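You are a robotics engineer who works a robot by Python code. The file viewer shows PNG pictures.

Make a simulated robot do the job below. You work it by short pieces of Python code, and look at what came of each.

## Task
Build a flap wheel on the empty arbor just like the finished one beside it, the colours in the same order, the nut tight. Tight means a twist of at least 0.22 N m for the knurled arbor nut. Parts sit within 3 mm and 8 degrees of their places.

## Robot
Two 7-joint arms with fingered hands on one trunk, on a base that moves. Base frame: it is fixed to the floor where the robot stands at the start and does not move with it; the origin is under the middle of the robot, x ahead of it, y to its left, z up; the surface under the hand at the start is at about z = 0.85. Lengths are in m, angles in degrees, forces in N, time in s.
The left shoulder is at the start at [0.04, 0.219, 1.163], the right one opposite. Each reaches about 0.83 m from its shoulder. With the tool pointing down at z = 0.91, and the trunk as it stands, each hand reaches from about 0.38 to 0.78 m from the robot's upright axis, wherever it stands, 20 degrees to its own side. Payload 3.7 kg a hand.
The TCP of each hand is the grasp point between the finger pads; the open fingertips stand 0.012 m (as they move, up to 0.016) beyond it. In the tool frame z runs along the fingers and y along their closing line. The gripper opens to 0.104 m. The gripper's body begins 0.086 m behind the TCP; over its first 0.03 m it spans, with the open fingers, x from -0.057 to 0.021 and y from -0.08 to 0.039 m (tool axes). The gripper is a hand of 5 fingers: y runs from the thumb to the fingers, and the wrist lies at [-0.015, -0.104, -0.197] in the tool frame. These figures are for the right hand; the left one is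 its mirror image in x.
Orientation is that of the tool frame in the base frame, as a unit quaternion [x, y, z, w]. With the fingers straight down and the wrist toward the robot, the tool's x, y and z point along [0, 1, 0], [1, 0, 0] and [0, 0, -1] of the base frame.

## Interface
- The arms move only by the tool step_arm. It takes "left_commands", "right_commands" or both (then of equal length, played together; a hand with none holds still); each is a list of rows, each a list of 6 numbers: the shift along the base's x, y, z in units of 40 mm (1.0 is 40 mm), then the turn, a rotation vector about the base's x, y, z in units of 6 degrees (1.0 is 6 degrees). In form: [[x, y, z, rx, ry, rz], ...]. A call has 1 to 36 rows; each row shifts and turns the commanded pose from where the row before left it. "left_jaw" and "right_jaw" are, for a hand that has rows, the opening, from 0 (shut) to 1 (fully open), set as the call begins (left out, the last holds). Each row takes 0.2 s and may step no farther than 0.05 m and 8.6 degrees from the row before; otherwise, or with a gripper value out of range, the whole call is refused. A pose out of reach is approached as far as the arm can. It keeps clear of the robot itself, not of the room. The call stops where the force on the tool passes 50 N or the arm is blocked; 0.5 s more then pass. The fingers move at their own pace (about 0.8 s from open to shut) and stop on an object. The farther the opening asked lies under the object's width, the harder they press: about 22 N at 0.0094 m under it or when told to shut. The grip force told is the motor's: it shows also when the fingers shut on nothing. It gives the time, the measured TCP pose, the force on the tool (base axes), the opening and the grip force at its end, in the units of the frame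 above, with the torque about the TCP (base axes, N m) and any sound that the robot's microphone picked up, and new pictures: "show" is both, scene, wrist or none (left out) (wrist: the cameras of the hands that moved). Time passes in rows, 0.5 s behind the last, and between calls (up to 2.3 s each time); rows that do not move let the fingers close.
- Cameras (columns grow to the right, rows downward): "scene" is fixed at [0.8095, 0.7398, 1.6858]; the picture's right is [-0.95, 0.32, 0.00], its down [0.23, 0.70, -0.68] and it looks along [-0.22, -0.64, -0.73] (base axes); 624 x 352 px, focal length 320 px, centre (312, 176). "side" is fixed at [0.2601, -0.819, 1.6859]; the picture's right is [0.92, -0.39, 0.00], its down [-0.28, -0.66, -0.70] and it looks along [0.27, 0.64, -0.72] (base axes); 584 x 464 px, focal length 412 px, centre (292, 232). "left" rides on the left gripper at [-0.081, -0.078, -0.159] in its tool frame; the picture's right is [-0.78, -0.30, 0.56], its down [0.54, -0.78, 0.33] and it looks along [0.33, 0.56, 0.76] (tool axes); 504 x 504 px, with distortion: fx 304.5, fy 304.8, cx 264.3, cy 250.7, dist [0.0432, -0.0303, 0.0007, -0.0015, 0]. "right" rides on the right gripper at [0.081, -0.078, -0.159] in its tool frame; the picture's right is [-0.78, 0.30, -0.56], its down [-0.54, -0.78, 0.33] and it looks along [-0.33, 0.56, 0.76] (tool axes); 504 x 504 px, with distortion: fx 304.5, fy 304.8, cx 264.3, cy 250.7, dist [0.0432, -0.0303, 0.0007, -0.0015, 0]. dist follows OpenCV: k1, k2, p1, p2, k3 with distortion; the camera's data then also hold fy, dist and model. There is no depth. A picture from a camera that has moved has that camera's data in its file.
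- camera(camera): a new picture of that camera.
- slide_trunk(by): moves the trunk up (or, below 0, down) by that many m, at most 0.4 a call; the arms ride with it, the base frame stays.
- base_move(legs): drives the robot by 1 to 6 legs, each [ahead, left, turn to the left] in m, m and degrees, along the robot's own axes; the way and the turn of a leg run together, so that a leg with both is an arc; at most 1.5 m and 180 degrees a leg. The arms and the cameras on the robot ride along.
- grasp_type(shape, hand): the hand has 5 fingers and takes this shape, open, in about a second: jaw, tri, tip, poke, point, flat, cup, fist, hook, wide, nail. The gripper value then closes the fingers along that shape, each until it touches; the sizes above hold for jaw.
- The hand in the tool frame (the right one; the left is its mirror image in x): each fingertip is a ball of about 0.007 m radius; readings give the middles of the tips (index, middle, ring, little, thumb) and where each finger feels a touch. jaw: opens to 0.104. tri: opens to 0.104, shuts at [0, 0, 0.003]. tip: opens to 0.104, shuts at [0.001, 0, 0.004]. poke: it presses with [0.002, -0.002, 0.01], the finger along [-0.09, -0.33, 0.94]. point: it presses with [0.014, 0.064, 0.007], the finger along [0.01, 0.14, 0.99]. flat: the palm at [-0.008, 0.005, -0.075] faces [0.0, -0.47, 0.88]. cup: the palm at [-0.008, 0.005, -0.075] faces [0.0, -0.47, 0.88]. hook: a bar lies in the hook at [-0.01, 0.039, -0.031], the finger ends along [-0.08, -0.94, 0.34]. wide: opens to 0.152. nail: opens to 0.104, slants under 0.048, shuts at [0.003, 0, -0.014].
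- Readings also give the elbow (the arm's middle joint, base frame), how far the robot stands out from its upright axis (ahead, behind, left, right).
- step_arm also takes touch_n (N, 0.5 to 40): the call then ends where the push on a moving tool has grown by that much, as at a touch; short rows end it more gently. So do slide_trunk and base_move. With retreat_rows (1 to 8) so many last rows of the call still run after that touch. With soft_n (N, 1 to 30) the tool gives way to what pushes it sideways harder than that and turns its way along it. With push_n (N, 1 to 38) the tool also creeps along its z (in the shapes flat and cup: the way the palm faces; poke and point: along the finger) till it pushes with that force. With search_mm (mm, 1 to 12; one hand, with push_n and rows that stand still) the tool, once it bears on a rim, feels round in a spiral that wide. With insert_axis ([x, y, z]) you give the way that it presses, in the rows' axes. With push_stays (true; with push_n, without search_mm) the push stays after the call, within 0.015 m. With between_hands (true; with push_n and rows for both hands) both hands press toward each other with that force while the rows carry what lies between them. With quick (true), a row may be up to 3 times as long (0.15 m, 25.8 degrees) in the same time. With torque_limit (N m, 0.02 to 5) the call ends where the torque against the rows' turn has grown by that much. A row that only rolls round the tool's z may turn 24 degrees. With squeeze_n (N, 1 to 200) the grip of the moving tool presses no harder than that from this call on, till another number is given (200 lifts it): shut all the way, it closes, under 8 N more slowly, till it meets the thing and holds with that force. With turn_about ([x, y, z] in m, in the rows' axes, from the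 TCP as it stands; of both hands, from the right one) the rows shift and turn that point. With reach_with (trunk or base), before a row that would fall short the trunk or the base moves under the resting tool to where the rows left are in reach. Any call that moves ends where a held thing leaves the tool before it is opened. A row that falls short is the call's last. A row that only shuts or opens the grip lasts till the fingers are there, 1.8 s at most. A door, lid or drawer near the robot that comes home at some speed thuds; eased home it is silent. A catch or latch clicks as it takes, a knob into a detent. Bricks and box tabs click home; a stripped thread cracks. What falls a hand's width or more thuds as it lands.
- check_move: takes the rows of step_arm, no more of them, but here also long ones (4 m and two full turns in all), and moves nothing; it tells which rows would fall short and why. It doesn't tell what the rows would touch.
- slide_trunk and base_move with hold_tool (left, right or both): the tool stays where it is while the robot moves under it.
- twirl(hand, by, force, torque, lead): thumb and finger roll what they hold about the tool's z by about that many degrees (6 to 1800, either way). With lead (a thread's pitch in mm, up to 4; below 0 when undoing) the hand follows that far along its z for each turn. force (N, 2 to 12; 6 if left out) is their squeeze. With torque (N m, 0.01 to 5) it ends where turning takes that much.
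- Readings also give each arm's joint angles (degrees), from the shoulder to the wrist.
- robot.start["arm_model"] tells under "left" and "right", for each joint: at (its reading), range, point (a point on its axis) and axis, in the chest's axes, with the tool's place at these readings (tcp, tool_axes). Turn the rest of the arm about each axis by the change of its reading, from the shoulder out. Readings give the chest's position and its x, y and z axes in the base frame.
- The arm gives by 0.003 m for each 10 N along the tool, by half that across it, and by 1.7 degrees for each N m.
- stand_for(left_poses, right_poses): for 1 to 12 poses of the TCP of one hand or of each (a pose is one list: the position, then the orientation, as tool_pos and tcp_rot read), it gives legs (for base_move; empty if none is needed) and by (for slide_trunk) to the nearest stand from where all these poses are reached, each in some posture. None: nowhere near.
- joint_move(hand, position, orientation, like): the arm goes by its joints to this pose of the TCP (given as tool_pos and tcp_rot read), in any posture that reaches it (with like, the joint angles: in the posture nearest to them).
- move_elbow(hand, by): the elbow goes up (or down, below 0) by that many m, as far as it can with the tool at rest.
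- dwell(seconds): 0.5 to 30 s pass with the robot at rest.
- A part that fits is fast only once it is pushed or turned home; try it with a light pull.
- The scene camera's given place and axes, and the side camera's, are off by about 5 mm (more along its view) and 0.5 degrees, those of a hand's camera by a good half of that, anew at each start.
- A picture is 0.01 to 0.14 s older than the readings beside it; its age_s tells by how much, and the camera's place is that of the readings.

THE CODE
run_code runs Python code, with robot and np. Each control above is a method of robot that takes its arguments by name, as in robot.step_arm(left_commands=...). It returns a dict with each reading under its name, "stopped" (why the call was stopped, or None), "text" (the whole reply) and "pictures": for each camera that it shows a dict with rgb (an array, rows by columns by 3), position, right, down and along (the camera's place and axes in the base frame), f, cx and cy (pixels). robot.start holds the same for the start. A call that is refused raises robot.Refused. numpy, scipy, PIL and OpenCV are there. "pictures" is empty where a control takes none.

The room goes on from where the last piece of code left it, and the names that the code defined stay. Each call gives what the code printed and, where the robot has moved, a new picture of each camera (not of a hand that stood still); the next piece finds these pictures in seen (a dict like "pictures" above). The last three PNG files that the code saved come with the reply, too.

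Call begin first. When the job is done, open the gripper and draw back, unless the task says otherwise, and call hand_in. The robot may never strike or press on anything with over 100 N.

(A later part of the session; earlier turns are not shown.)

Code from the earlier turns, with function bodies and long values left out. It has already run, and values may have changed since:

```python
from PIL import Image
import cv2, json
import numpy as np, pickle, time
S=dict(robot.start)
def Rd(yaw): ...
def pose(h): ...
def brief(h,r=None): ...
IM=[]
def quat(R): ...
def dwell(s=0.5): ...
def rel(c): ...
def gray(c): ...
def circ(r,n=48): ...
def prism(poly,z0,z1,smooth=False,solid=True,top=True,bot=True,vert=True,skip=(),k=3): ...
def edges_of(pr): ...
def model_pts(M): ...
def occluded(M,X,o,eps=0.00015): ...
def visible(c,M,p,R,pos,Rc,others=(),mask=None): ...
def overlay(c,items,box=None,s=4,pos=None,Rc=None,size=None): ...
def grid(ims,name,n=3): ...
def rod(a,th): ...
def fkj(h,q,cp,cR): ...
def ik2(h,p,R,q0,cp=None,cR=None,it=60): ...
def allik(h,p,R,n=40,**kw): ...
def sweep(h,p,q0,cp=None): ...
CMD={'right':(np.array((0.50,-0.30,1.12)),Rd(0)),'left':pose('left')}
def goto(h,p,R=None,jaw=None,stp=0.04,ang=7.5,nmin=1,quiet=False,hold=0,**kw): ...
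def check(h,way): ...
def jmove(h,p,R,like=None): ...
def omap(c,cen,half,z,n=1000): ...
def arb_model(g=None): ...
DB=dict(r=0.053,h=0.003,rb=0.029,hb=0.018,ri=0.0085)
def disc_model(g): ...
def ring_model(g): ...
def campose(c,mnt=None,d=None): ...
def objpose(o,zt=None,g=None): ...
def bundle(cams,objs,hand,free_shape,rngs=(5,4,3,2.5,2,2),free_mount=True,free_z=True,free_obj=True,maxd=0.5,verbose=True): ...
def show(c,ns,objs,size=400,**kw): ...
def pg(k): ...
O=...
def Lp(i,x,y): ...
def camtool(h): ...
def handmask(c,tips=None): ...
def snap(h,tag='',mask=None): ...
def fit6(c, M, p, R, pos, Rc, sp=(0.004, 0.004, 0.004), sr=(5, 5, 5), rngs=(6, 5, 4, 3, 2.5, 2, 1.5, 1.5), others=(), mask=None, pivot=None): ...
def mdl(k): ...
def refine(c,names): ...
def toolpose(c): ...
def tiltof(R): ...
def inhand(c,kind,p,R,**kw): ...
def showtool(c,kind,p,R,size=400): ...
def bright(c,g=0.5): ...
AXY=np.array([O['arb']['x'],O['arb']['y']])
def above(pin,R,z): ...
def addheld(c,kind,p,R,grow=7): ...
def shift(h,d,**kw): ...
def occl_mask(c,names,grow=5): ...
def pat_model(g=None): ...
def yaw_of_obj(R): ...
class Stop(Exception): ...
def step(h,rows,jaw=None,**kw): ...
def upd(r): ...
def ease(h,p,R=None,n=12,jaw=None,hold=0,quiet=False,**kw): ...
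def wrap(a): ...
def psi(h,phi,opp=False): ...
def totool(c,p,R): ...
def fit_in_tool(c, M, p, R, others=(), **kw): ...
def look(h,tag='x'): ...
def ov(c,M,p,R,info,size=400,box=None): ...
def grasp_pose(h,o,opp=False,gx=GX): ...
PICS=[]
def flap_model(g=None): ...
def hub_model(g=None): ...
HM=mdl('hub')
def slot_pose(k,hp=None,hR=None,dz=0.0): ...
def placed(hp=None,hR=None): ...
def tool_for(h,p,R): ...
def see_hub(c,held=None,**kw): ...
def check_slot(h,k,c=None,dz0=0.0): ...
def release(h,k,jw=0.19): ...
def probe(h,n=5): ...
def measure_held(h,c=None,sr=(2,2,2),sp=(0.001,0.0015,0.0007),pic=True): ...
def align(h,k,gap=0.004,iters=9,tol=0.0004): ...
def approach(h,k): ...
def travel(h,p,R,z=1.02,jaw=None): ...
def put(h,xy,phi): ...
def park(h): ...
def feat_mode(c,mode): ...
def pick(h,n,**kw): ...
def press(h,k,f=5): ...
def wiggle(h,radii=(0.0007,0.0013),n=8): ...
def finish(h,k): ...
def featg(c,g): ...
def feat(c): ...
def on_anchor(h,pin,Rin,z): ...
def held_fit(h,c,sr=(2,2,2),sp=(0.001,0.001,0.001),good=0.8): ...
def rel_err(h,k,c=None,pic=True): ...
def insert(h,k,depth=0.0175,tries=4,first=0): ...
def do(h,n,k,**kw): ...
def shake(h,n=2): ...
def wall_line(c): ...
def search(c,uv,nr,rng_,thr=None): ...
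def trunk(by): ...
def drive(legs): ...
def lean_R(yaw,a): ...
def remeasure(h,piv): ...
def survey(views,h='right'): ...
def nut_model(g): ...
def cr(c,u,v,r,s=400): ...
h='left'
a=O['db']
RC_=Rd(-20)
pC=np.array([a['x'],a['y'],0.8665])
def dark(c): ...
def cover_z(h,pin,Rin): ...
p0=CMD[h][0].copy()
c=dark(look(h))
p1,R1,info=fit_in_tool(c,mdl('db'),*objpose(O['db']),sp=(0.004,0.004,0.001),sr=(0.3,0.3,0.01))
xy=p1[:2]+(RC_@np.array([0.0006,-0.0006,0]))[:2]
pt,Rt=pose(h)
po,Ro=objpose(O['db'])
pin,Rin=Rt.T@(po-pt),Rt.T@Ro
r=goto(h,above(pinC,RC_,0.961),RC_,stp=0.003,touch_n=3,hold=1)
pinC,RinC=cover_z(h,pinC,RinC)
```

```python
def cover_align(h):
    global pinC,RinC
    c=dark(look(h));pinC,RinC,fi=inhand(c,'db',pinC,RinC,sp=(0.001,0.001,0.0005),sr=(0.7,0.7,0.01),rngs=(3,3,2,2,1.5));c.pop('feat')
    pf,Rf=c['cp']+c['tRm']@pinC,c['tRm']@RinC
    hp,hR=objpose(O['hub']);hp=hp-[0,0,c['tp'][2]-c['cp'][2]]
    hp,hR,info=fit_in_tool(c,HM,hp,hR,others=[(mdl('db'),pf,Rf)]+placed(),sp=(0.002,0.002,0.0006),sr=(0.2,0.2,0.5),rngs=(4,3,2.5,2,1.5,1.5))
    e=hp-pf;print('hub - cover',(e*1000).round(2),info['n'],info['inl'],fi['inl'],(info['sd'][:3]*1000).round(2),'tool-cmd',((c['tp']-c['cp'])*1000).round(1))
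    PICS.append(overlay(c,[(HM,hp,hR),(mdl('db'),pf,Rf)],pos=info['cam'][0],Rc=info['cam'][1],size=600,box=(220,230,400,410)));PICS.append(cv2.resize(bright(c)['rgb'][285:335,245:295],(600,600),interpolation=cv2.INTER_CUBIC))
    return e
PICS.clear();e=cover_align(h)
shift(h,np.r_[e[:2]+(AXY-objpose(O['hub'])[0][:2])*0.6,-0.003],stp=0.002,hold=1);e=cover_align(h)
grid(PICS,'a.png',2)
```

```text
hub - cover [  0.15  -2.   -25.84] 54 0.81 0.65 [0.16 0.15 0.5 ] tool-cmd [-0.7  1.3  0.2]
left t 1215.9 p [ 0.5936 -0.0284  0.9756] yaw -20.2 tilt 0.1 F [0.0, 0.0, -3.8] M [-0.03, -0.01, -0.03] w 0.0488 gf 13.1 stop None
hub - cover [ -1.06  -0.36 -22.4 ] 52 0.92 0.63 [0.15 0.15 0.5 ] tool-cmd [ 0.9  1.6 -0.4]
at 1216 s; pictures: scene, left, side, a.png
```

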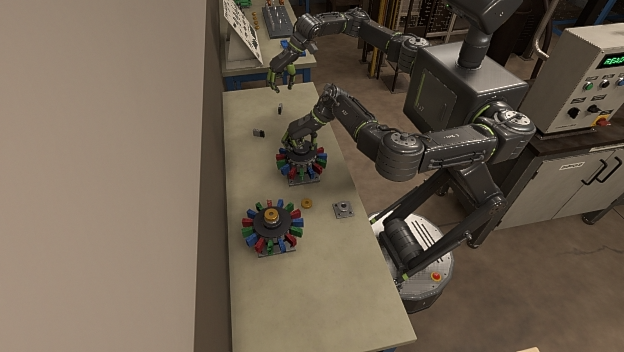

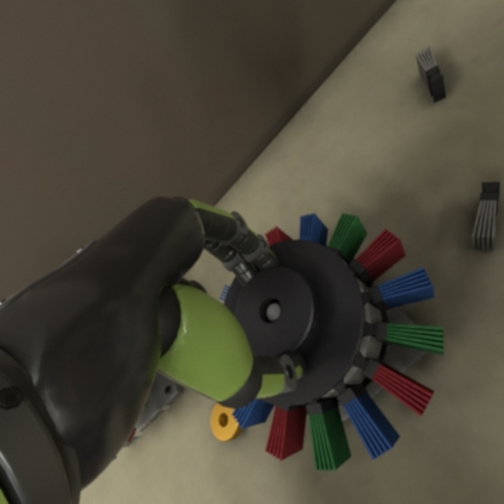

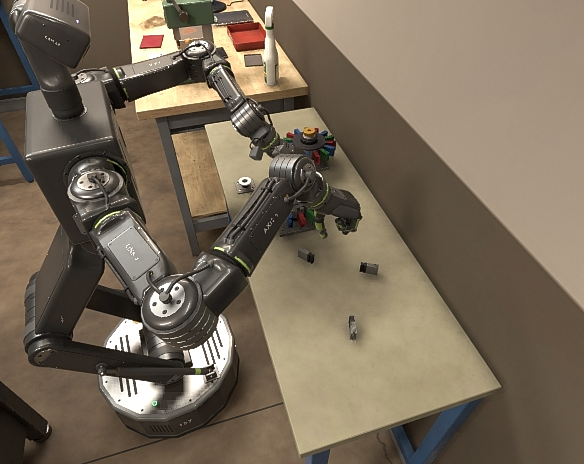

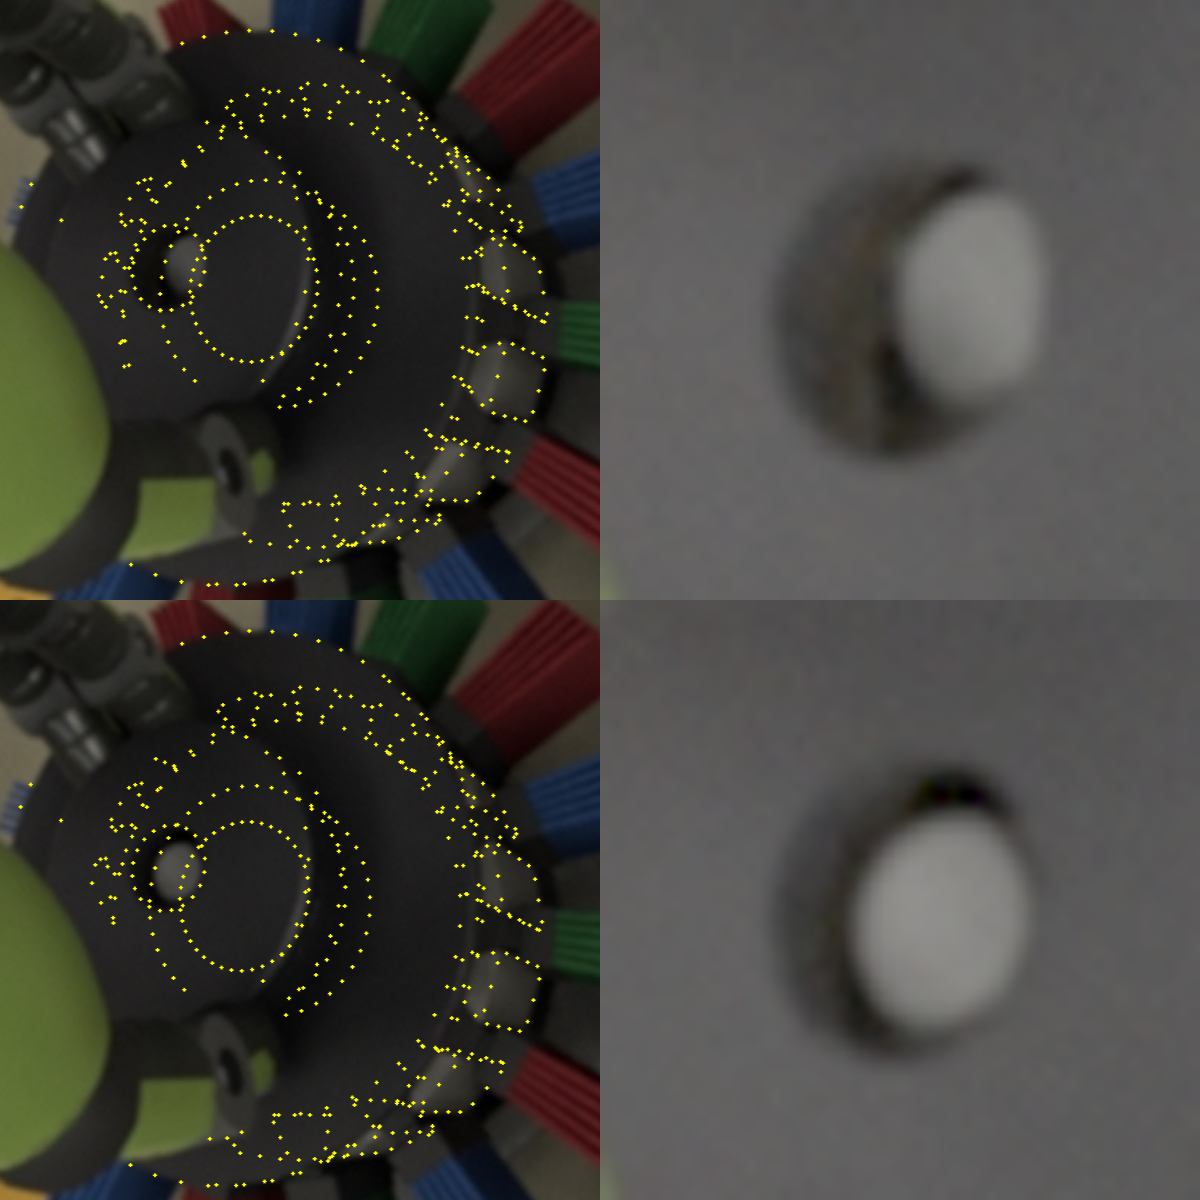

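```python
import inspect
print(brief('left'))
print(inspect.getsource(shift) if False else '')
print(CMD['left'][0], pose('left')[0])
print(S.keys())
print(cover_align('left'))
```

```text
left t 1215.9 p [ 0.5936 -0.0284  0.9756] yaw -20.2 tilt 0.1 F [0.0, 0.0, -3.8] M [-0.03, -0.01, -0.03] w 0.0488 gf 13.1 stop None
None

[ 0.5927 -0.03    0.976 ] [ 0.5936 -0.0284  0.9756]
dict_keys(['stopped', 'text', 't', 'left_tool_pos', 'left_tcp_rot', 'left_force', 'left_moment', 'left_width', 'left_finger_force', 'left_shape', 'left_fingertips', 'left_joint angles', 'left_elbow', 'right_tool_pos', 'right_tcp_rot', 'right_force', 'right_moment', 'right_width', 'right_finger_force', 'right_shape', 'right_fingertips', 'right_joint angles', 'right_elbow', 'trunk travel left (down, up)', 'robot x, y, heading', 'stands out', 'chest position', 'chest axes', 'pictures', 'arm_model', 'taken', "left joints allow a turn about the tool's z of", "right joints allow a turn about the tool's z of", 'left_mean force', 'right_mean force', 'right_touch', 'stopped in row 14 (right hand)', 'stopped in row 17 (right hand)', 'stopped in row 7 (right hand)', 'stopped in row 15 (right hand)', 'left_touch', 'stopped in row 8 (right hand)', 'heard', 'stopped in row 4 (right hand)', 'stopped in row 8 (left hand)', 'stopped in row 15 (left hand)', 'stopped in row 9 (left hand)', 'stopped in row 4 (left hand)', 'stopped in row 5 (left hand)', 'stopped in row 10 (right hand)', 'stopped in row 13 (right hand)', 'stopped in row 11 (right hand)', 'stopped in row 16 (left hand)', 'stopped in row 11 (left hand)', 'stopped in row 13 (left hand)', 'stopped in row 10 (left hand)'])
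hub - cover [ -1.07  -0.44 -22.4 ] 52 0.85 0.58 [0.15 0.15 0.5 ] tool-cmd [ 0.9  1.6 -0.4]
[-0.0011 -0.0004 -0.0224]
at 1216 s; pictures: none, as the robot has not moved
```

```python
shift('left',(-0.0005,0.0,-0.010),stp=0.002,touch_n=5)
print(cover_align('left'))
```

```text
left t 1217.6 p [ 0.5912 -0.0294  0.9656] yaw -20.4 tilt 0.2 F [-0.5, -0.3, -3.7] M [-0.01, 0.0, -0.02] w 0.0488 gf 13.2 stop None
hub - cover [ -0.12   0.21 -12.36] 22 0.91 0.69 [0.21 0.24 0.56] tool-cmd [-1.   0.6 -0.4]
[-0.0001  0.0002 -0.0124]
at 1218 s; pictures: scene, left, side
```

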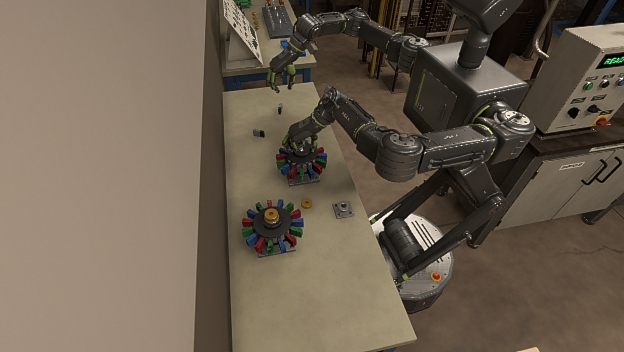

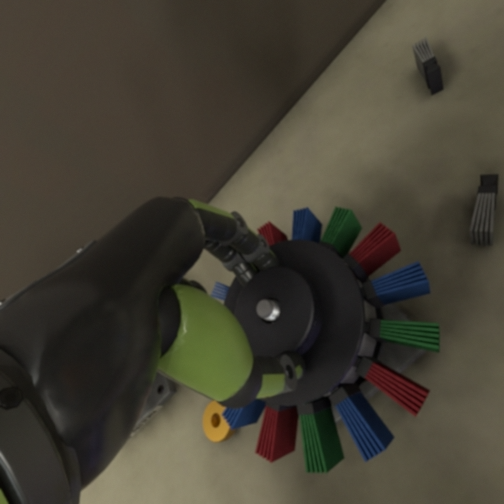

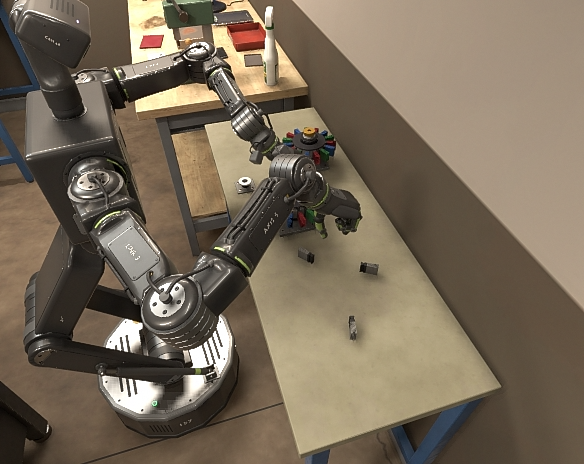

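```python
shift('left',(0.0002,0.0003,-0.016),stp=0.002,touch_n=6)
print(cover_align('left'))
```

```text
left t 1220.0 p [ 0.5929 -0.0294  0.9537] yaw -20.2 tilt 0.2 F [2.9, 0.7, -1.6] M [-0.03, -0.05, 0.0] w 0.0488 gf 13.2 stop stopped in row 9 (left hand): the force on the tool changed by as much as was asked; the commanded pose now lies on the row's line, as far along as the tool got
hub - cover [-1.24 -0.71 -0.69] 17 0.88 0.51 [0.21 0.23 0.55] tool-cmd [0. 0. 0.]
[-0.0012 -0.0007 -0.0007]
at 1220 s; pictures: scene, left, side
```

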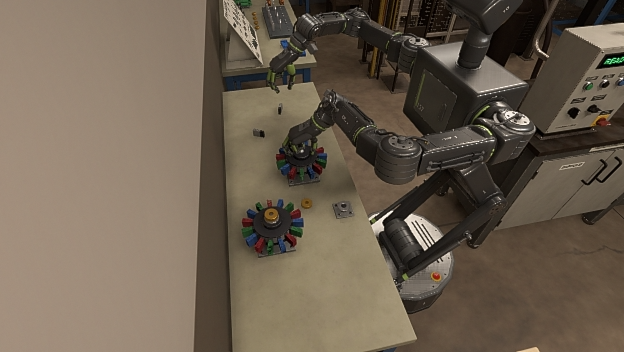

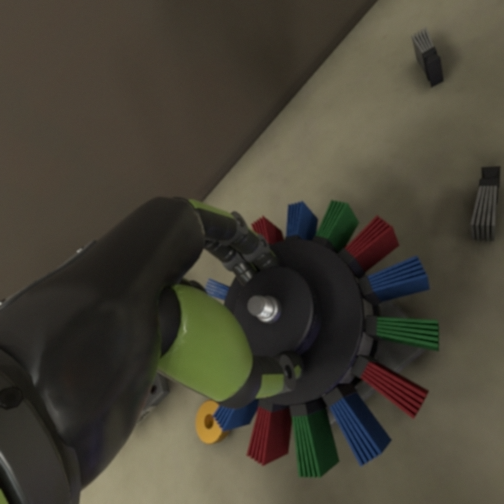

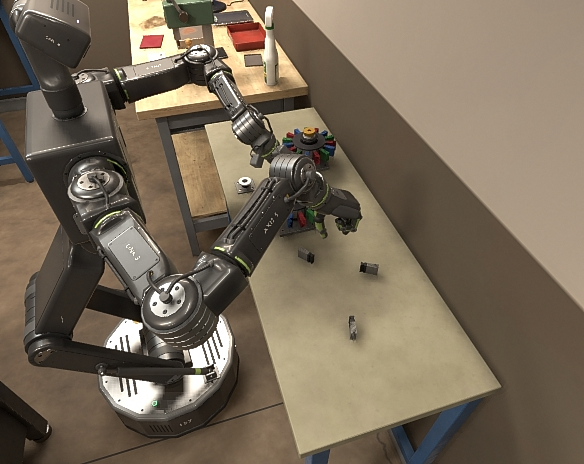

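```python
h='left'
shift(h,(0,0,-0.0015),stp=0.0005,touch_n=5)
print(cover_align('left'))
dwell(0.5); brief(h)
```

```text
left t 1220.8 p [ 0.5929 -0.0294  0.9535] yaw -20.2 tilt 0.2 F [2.9, 1.9, 1.2] M [0.03, 0.03, 0.0] w 0.0483 gf 13.4 stop None
hub - cover [-1.39 -0.8  -0.72] 17 0.88 0.58 [0.21 0.24 0.56] tool-cmd [0.  0.  1.3]
[-0.0014 -0.0008 -0.0007]
left t 1221.3 p [ 0.5929 -0.0294  0.9535] yaw -20.2 tilt 0.2 F [2.2, 1.9, 1.3] M [0.02, 0.02, 0.0] w 0.0483 gf 13.2 stop None
at 1221 s; pictures: scene, side
```

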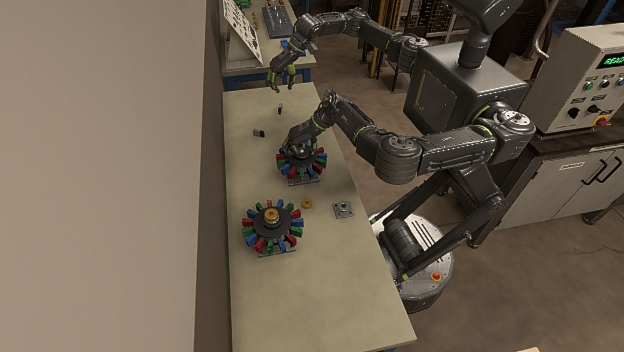

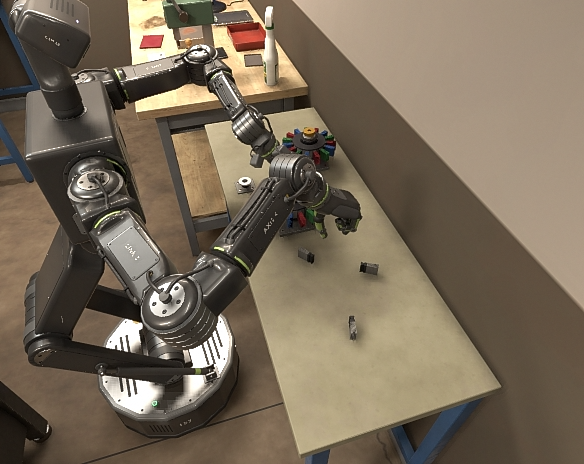

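```python
step(h,[[0]*6]*4,0.72)
brief(h)
shift(h,(0,0,0.05),stp=0.01)
c=look(h)
```

```text
left t 1223.7 p [ 0.5932 -0.0295  0.9535] yaw -20.2 tilt 0.2 F [0.2, 0.6, 0.2] M [0.04, 0.0, 0.03] w 0.0776 gf 0.1 stop None
left t 1225.3 p [ 0.591  -0.0285  1.0022] yaw -20.2 tilt 0.2 F [0.1, -0.6, 0.8] M [0.01, -0.05, 0.02] w 0.0776 gf 0.1 stop None
at 1225 s; pictures: scene, left, side
```

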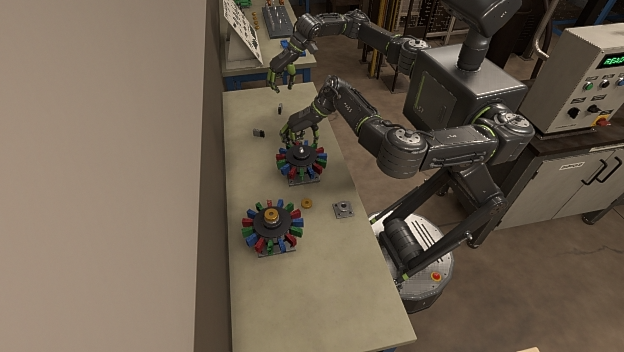

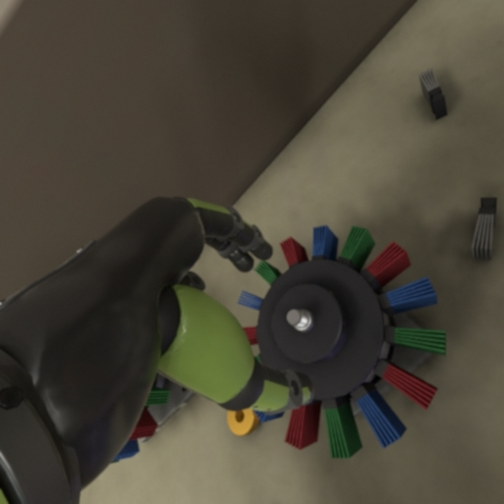

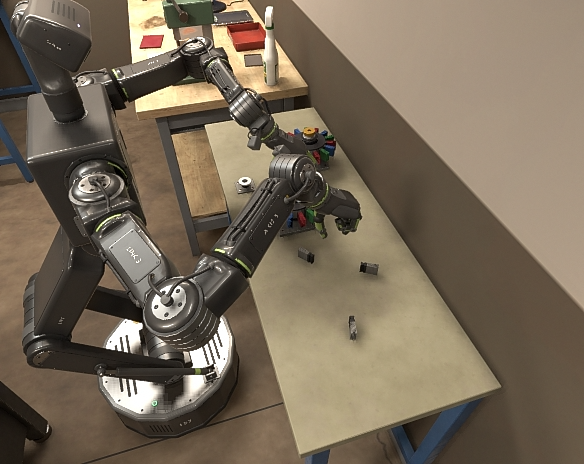

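```python
travel('left',(0.56,0.50,1.06),Rd(0),z=1.06)
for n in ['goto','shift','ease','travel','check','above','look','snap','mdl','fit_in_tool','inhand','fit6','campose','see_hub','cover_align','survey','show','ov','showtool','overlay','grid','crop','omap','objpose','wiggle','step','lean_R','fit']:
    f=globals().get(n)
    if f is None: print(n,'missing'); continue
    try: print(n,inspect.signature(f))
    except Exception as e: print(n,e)
print({k:O[k] for k in O if not k.startswith('f')})
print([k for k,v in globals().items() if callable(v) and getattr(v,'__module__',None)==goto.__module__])
```

```text
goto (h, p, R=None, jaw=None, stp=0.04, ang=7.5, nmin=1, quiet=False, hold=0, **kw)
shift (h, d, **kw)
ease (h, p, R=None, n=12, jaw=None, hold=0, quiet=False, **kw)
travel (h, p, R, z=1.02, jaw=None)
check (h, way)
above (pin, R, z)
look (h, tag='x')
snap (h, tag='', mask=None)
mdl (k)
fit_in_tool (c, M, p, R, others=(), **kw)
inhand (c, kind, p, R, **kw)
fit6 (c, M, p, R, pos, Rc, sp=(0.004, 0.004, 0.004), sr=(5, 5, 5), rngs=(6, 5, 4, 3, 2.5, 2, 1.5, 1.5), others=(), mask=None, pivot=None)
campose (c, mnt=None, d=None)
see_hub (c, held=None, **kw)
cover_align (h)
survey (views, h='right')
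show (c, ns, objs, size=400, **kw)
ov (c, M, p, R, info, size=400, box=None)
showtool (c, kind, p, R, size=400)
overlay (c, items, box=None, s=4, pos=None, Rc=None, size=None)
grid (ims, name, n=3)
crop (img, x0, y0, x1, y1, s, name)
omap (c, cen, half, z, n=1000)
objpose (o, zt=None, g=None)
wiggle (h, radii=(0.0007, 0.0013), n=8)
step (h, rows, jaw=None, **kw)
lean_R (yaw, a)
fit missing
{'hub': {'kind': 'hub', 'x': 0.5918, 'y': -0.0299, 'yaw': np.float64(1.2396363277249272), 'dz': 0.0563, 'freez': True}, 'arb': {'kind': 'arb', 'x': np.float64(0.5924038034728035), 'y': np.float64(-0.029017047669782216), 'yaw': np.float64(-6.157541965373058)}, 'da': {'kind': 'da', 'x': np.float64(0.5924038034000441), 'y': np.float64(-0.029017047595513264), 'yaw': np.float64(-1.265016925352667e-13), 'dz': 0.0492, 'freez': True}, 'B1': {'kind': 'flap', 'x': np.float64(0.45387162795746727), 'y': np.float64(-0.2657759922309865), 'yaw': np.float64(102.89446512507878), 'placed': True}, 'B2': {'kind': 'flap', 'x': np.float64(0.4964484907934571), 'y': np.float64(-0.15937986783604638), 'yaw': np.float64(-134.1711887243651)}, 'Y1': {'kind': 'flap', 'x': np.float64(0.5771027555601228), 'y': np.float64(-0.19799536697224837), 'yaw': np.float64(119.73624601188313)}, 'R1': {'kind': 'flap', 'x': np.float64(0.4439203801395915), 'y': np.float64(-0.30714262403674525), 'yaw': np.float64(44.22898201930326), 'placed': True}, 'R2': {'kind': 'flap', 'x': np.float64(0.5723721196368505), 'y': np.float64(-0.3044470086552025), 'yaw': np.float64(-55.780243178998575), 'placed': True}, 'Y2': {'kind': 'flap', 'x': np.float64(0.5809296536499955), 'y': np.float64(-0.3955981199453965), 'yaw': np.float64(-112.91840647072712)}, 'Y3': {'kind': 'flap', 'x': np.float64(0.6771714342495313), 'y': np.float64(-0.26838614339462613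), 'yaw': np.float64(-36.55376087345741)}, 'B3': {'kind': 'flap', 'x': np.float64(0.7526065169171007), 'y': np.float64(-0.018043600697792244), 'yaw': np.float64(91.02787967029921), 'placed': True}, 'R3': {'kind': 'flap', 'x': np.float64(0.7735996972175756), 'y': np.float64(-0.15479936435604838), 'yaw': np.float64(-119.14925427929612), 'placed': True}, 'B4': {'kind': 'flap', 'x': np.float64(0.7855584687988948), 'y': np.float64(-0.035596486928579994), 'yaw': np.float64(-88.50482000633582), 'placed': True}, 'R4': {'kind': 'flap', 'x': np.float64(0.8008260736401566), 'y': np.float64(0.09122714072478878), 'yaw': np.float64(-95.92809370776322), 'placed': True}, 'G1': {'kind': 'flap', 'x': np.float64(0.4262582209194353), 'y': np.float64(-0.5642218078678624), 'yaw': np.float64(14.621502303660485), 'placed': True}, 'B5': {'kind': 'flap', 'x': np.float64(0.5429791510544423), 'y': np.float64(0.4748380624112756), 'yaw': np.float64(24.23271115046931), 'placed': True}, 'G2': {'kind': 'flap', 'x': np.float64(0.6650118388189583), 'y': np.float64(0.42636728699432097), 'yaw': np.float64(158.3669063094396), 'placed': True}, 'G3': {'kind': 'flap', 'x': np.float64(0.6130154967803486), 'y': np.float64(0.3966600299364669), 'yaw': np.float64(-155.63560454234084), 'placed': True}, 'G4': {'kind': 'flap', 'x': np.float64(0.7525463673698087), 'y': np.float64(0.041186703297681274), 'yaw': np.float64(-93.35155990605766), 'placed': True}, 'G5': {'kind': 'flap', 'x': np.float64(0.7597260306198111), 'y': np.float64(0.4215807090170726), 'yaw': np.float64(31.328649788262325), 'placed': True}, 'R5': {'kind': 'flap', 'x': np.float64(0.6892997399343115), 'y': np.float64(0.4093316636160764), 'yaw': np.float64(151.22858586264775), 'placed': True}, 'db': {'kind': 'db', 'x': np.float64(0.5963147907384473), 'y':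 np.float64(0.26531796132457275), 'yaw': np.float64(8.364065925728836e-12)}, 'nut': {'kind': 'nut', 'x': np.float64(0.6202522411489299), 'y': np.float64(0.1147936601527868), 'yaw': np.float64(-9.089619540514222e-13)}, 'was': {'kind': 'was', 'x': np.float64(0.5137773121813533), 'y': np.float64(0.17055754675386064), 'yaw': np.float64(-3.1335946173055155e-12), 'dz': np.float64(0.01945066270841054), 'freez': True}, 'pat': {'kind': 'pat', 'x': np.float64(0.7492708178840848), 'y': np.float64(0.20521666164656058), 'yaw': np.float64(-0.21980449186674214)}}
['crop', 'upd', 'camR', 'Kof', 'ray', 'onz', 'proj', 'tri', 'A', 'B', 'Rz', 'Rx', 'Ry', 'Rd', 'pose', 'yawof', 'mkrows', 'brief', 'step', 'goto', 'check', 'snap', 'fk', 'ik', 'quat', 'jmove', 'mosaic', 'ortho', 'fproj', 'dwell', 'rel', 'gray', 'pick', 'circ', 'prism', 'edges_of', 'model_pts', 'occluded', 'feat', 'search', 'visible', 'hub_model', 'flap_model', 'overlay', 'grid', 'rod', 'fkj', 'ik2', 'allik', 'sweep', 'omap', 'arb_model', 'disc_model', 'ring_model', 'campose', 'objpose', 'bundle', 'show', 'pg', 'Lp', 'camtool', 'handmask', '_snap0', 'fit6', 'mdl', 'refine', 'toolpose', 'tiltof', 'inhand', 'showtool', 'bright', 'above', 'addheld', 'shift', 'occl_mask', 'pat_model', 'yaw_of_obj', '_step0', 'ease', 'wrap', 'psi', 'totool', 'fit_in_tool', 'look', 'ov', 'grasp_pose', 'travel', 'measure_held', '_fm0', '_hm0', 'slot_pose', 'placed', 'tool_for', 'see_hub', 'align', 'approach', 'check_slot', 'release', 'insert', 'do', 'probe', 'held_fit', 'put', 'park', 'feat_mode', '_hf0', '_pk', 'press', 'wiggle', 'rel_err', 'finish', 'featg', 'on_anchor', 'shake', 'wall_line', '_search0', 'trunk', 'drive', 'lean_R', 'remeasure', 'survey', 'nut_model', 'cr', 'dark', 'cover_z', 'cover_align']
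at 1232 s; pictures: scene, left, side
```

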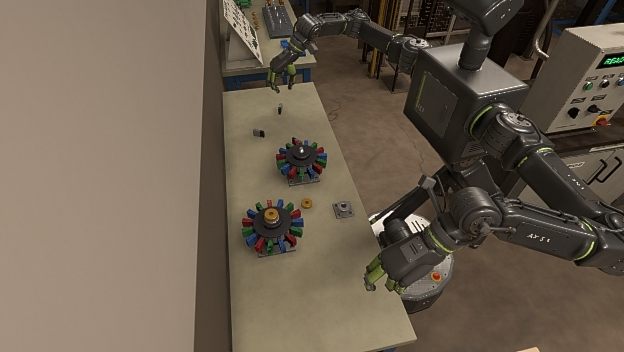

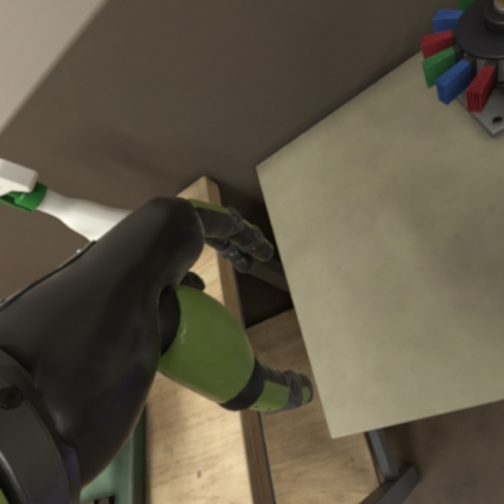

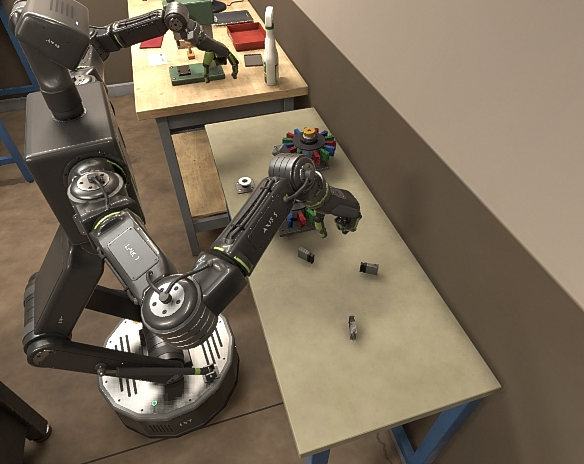

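```python
h='right'
print(brief(h)); print(S['right_joint angles'])
for yaw in (20,35,50):
    print(yaw); check(h,[((0.59,-0.03,1.05),Rd(yaw)),((0.514,0.171,1.03),Rd(yaw)),((0.514,0.171,0.875),Rd(yaw)),((0.514,0.171,1.03),Rd(yaw)),((0.62,0.115,1.03),Rd(yaw)),((0.62,0.115,0.865),Rd(yaw))])
print(mdl('was').keys() if isinstance(mdl('was'),dict) else type(mdl('was')))
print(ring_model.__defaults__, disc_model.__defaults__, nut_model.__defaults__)
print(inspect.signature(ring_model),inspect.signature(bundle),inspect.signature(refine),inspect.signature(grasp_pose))
```

```text
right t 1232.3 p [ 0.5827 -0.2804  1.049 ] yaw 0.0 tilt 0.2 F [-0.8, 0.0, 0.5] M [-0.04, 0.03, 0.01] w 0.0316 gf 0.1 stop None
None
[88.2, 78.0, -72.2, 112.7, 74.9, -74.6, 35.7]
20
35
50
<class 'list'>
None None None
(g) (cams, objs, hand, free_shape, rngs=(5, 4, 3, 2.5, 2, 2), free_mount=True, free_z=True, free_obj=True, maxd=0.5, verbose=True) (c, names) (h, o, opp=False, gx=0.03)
at 1232 s; pictures: scene, side
```

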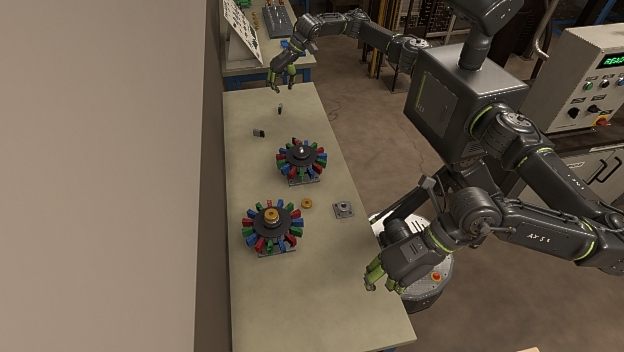

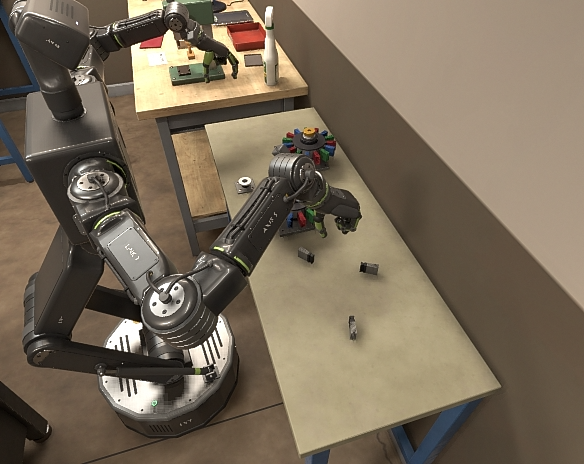

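```python
for yaw in (20,35,50):
    r=check(h,[((0.59,-0.03,1.05),Rd(yaw)),((0.514,0.171,1.03),Rd(yaw)),((0.514,0.171,0.875),Rd(yaw)),((0.514,0.171,1.03),Rd(yaw)),((0.62,0.115,1.03),Rd(yaw)),((0.62,0.115,0.865),Rd(yaw))])
    print(yaw, r if isinstance(r,str) else r['text'])
upd(robot.grasp_type(shape='tip',hand='right'))
travel(h,(0.58,-0.05,1.02),Rd(30),z=1.05,jaw=0.6)
c=look(h)
print(S['right_fingertips'])
```

```text
20 every row is in reach
right fingertips at the last pose, as now bent (base frame): [[0.641, 0.13, 0.86], [0.647, 0.114, 0.86], [0.624, 0.089, 0.919], [0.628, 0.077, 0.926], [0.6, 0.106, 0.861]]
35 every row is in reach
right fingertips at the last pose, as now bent (base frame): [[0.636, 0.134, 0.86], [0.646, 0.12, 0.86], [0.631, 0.09, 0.919], [0.637, 0.08, 0.926], [0.602, 0.101, 0.861]]
50 every row is in reach
right fingertips at the last pose, as now bent (base frame): [[0.631, 0.137, 0.86], [0.644, 0.126, 0.86], [0.637, 0.093, 0.919], [0.646, 0.085, 0.926], [0.607, 0.096, 0.861]]
[[-0.0002, 0.0381, 0.0035], [-0.0092, -0.0044, -0.0469], [-0.0251, -0.0072, -0.0553], [-0.0361, -0.0078, -0.0616], [0.0004, -0.0393, 0.0023]]
at 1237 s; pictures: scene, right, side
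```

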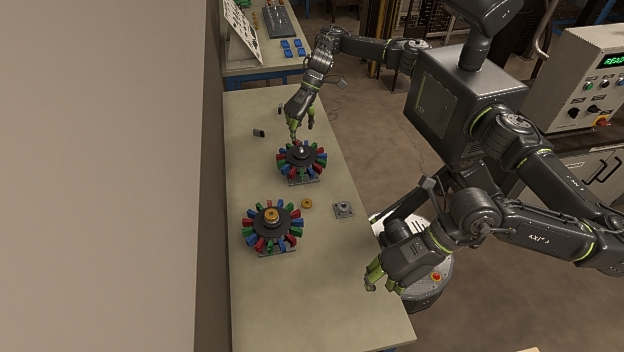

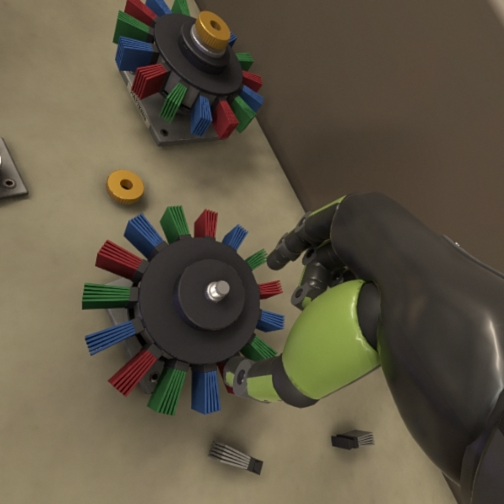

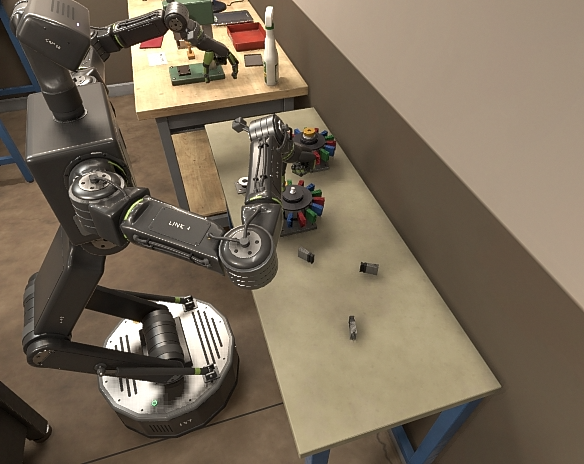

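```python
pos,Rc=campose(c)[:2]
print(type(campose(c)),len(campose(c)))
M=mdl('db')
cd=dark(c)
res=fit6(cd,M,np.array([AXY[0],AXY[1],0.936]),np.eye(3),pos,Rc,sp=(0.003,0.003,0.003),sr=(2,2,0.01))
print([ (x if not isinstance(x,(dict,list,tuple)) else type(x)) for x in res])
print(c.keys())
```

```text
<class 'tuple'> 2
[array([ 0.5925, -0.0289,  0.9358]), array([[ 0.9996, -0.0001, -0.0285],
       [-0.0001,  1.    , -0.0037],
       [ 0.0285,  0.0037,  0.9996]]), <class 'dict'>]
dict_keys(['position', 'right', 'down', 'along', 'f', 'cx', 'cy', 'fy', 'dist', 'model', 'age_s', 'rgb', 'hand', 'tag', 'mask', 'tp', 'tR', 'cp', 'cR', 'w', 'shape', 'tips', 'tRm', '_R', 'feat'])
at 1237 s; pictures: none, as the robot has not moved
```

```python
p_,R_,info=res
print({k:(v if np.size(v)<8 else np.shape(v)) for k,v in info.items() if not isinstance(v,(list,dict))})
im1=ov(c,M,p_,R_,info,size=700)
travel(h,(0.514,0.171,0.96),Rd(35),z=1.03)
c2=look(h)
from PIL import Image
grid([im1],'a.png',1)
```

```text
{'n': 148, 'med': 0.4, 'inl': 0.74, 'sd': array([0.0002, 0.0001, 0.0004, 0.0062, 0.006 , 0.0002])}
Traceback (most recent call last):
  File "code116", line 3, in <module>
    im1=ov(c,M,p_,R_,info,size=700)
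  File "code53", line 16, in ov
    def ov(c,M,p,R,info,size=400,box=None): return overlay(c,[(M,p,R)],pos=info['cam'][0],Rc=info['cam'][1],size=size,box=box)
                                                                           ~~~~^^^^^^^
KeyError: 'cam'
at 1237 s; pictures: none, as the robot has not moved
```

```python
im1=overlay(c,[(M,p_,R_)],pos=pos,Rc=Rc,size=700)
travel(h,(0.514,0.171,0.95),Rd(35),z=1.03)
c2=look(h)
grid([im1],'a.png',1)
```

```text
at 1241 s; pictures: scene, right, side, a.png
```

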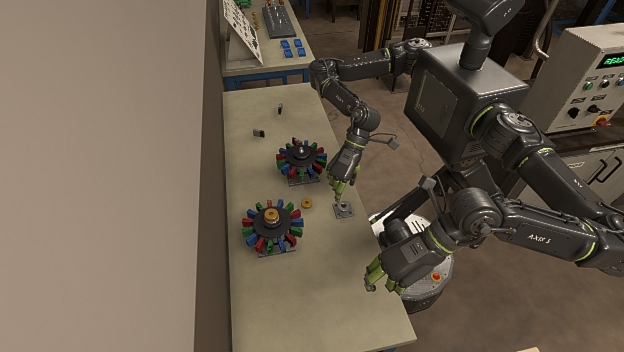

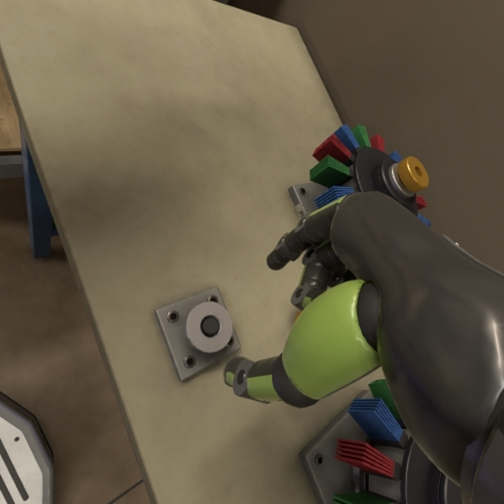

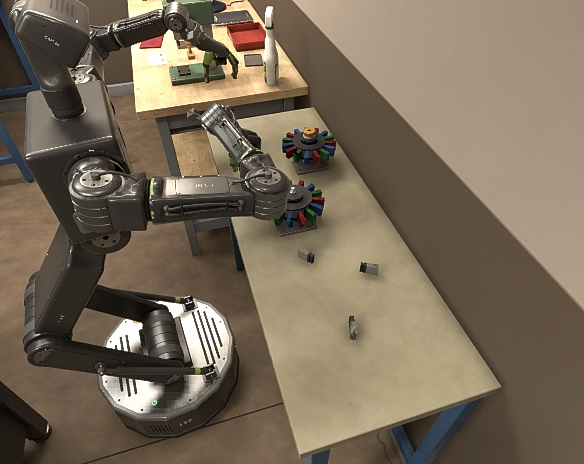

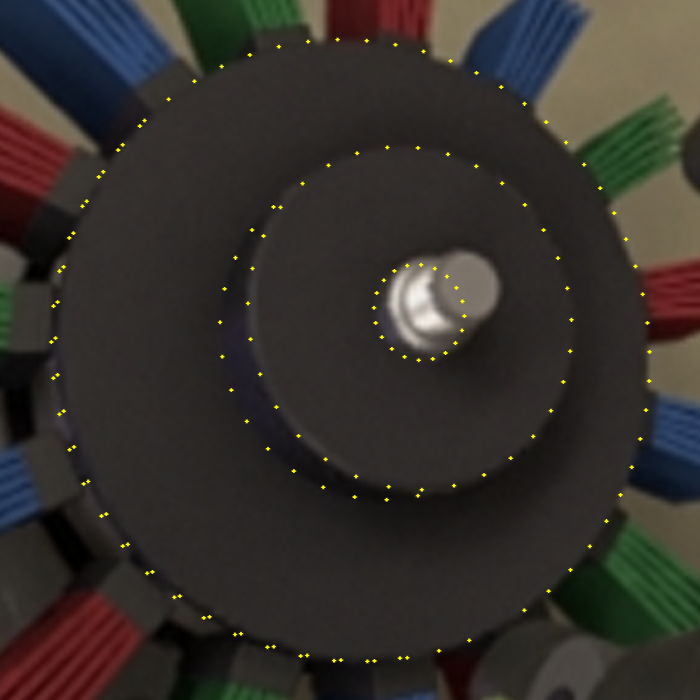

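```python
Mw=mdl('was')
pw,Rw=objpose(O['was'])[:2]
print(pw)
pos,Rc=campose(c2)
pw2,Rw2,info=fit6(c2,Mw,pw,Rw,pos,Rc,sp=(0.003,0.003,0.001),sr=(0.5,0.5,0.01))
print(pw2,info['n'],info['med'],info['inl'])
im1=overlay(c2,[(Mw,pw2,Rw2)],pos=pos,Rc=Rc,size=600,box=(150,275,260,385))
im2=Image.fromarray(c2['rgb'][275:385,150:260]).resize((600,600),Image.BICUBIC)
im3=Image.fromarray(c2['rgb'][130:240,340:450]).resize((600,600),Image.BICUBIC)
grid([im1,im2,im3],'a.png',3)
print([ (type(m), (m.keys() if isinstance(m,dict) else None)) for m in Mw][:2])
```

```text
[0.5138 0.1706 0.8698]
[0.5133 0.1707 0.8699] 74 0.32 0.78
[(<class 'dict'>, dict_keys(['poly', 'z0', 'z1', 'smooth', 'solid', 'top', 'bot', 'vert', 'skip', 'k'])), (<class 'dict'>, dict_keys(['poly', 'z0', 'z1', 'smooth', 'solid', 'top', 'bot', 'vert', 'skip', 'k']))]
at 1241 s; pictures: a.png
```

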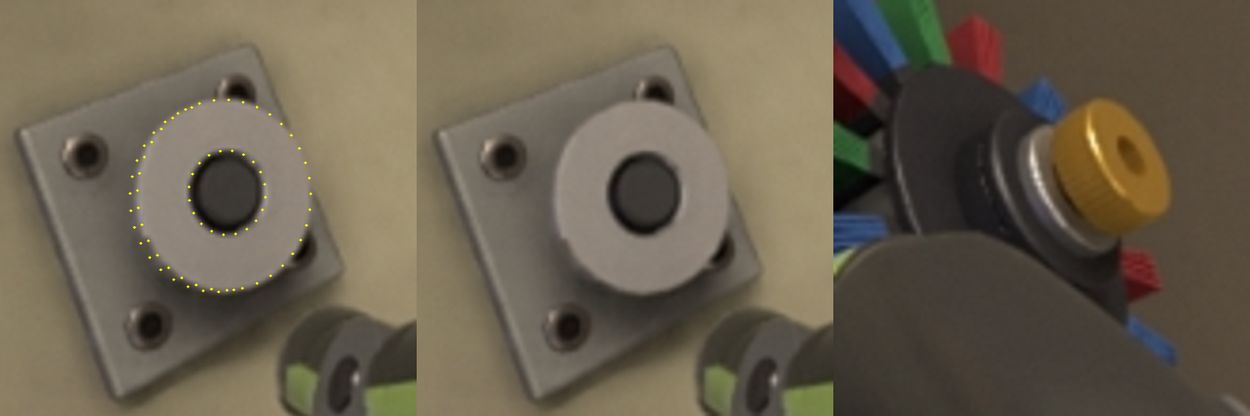

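```python
for m in Mw: print(m['z0'],m['z1'],np.linalg.norm(m['poly'][0]))
Rg=Rd(35)
goto(h,(pw2[0],pw2[1],0.90),Rg,jaw=0.58,stp=0.015,hold=2)
c3=look(h)
pos,Rc=campose(c3)
pw3,Rw3,info=fit6(c3,Mw,pw2,Rw,pos,Rc,sp=(0.003,0.003,0.002),sr=(0.5,0.5,0.01))
print(pw3,info['n'],info['med'],info['inl'],'tool',c3['tp'])
im1=overlay(c3,[(Mw,pw3,Rw3)],pos=pos,Rc=Rc,size=600)
grid([im1],'a.png',1)
print(S['right_fingertips'])
```

```text
0 0.0042574028727292625 0.019687959787284555
0 0.0042574028727292625 0.008747554523196099
right t 1242.7 p [0.5157 0.1702 0.8992] yaw 35.2 tilt 0.5 F [-0.9, -0.4, -0.6] M [-0.04, -0.02, 0.0] w 0.0608 gf 0.0 stop None
[0.5125 0.1701 0.8712] 73 0.32 0.85 tool [0.5157 0.1702 0.8992]
[[0.0003, 0.037, 0.0046], [-0.0092, -0.0044, -0.0469], [-0.0251, -0.0072, -0.0553], [-0.0381, -0.0078, -0.0617], [-0.0003, -0.0386, 0.0029]]
at 1243 s; pictures: scene, right, side, a.png
```

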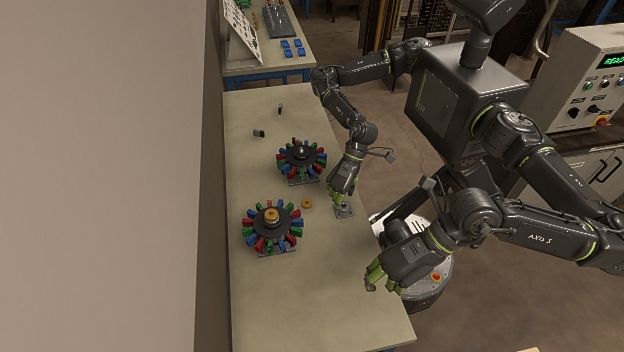

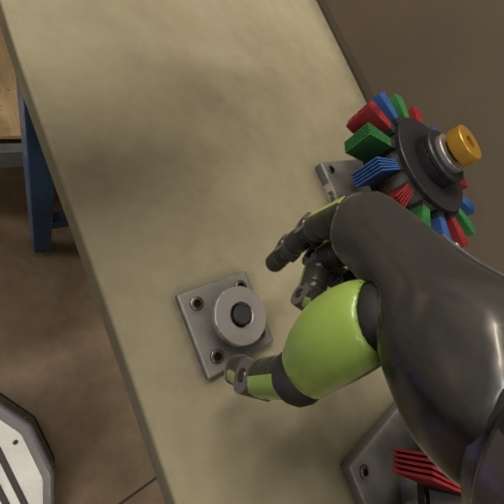

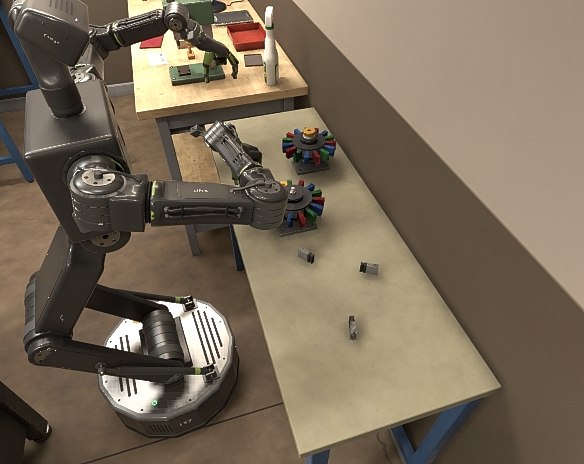

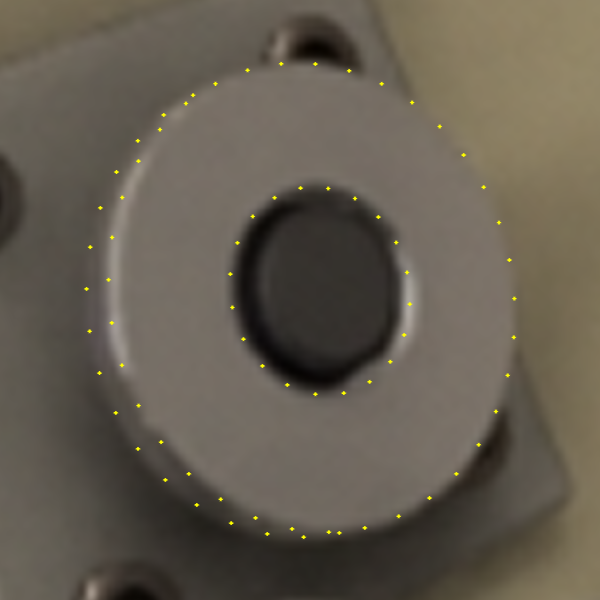

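```python
W=np.array([0.5131,0.1704])
goto(h,(W[0]-0.001,W[1],0.893),Rg,jaw=0.16,stp=0.01,hold=4)
print(S['right_fingertips'])
goto(h,(W[0]-0.001,W[1],0.880),Rg,stp=0.001,touch_n=2.5)
dwell(0.5); brief(h)
print(S['right_fingertips'],S.get('right_touch'))
c4=look(h)
```

```text
right t 1244.2 p [0.5133 0.1689 0.8918] yaw 35.2 tilt 0.5 F [-0.2, 1.0, 0.4] M [0.01, 0.0, -0.01] w 0.0149 gf 0.0 stop None
[[0.0006, 0.0091, 0.0017], [-0.0093, -0.0034, -0.0512], [-0.0249, -0.0074, -0.0589], [-0.0359, -0.008, -0.0645], [0.0002, -0.0114, 0.0022]]
right t 1246.4 p [0.5148 0.1703 0.8871] yaw 35.2 tilt 0.5 F [-0.3, -0.3, -0.1] M [0.04, -0.02, 0.03] w 0.0154 gf 4.0 stop stopped in row 9 (right hand): the force on the tool changed by as much as was asked; the commanded pose now lies on the row's line, as far along as the tool got
right t 1246.9 p [0.5139 0.1688 0.8873] yaw 35.2 tilt 0.5 F [-0.5, -1.1, 1.6] M [0.0, -0.02, -0.01] w 0.0141 gf 0.1 stop None
[[0.0002, 0.0138, 0.0047], [-0.0074, -0.0048, -0.0498], [-0.0248, -0.0071, -0.0575], [-0.0362, -0.0094, -0.0651], [-0.0002, -0.0157, 0.0033]] [[0.0028, 0.0164, 0.0126], None, None, None, None]
at 1247 s; pictures: scene, right, side
```

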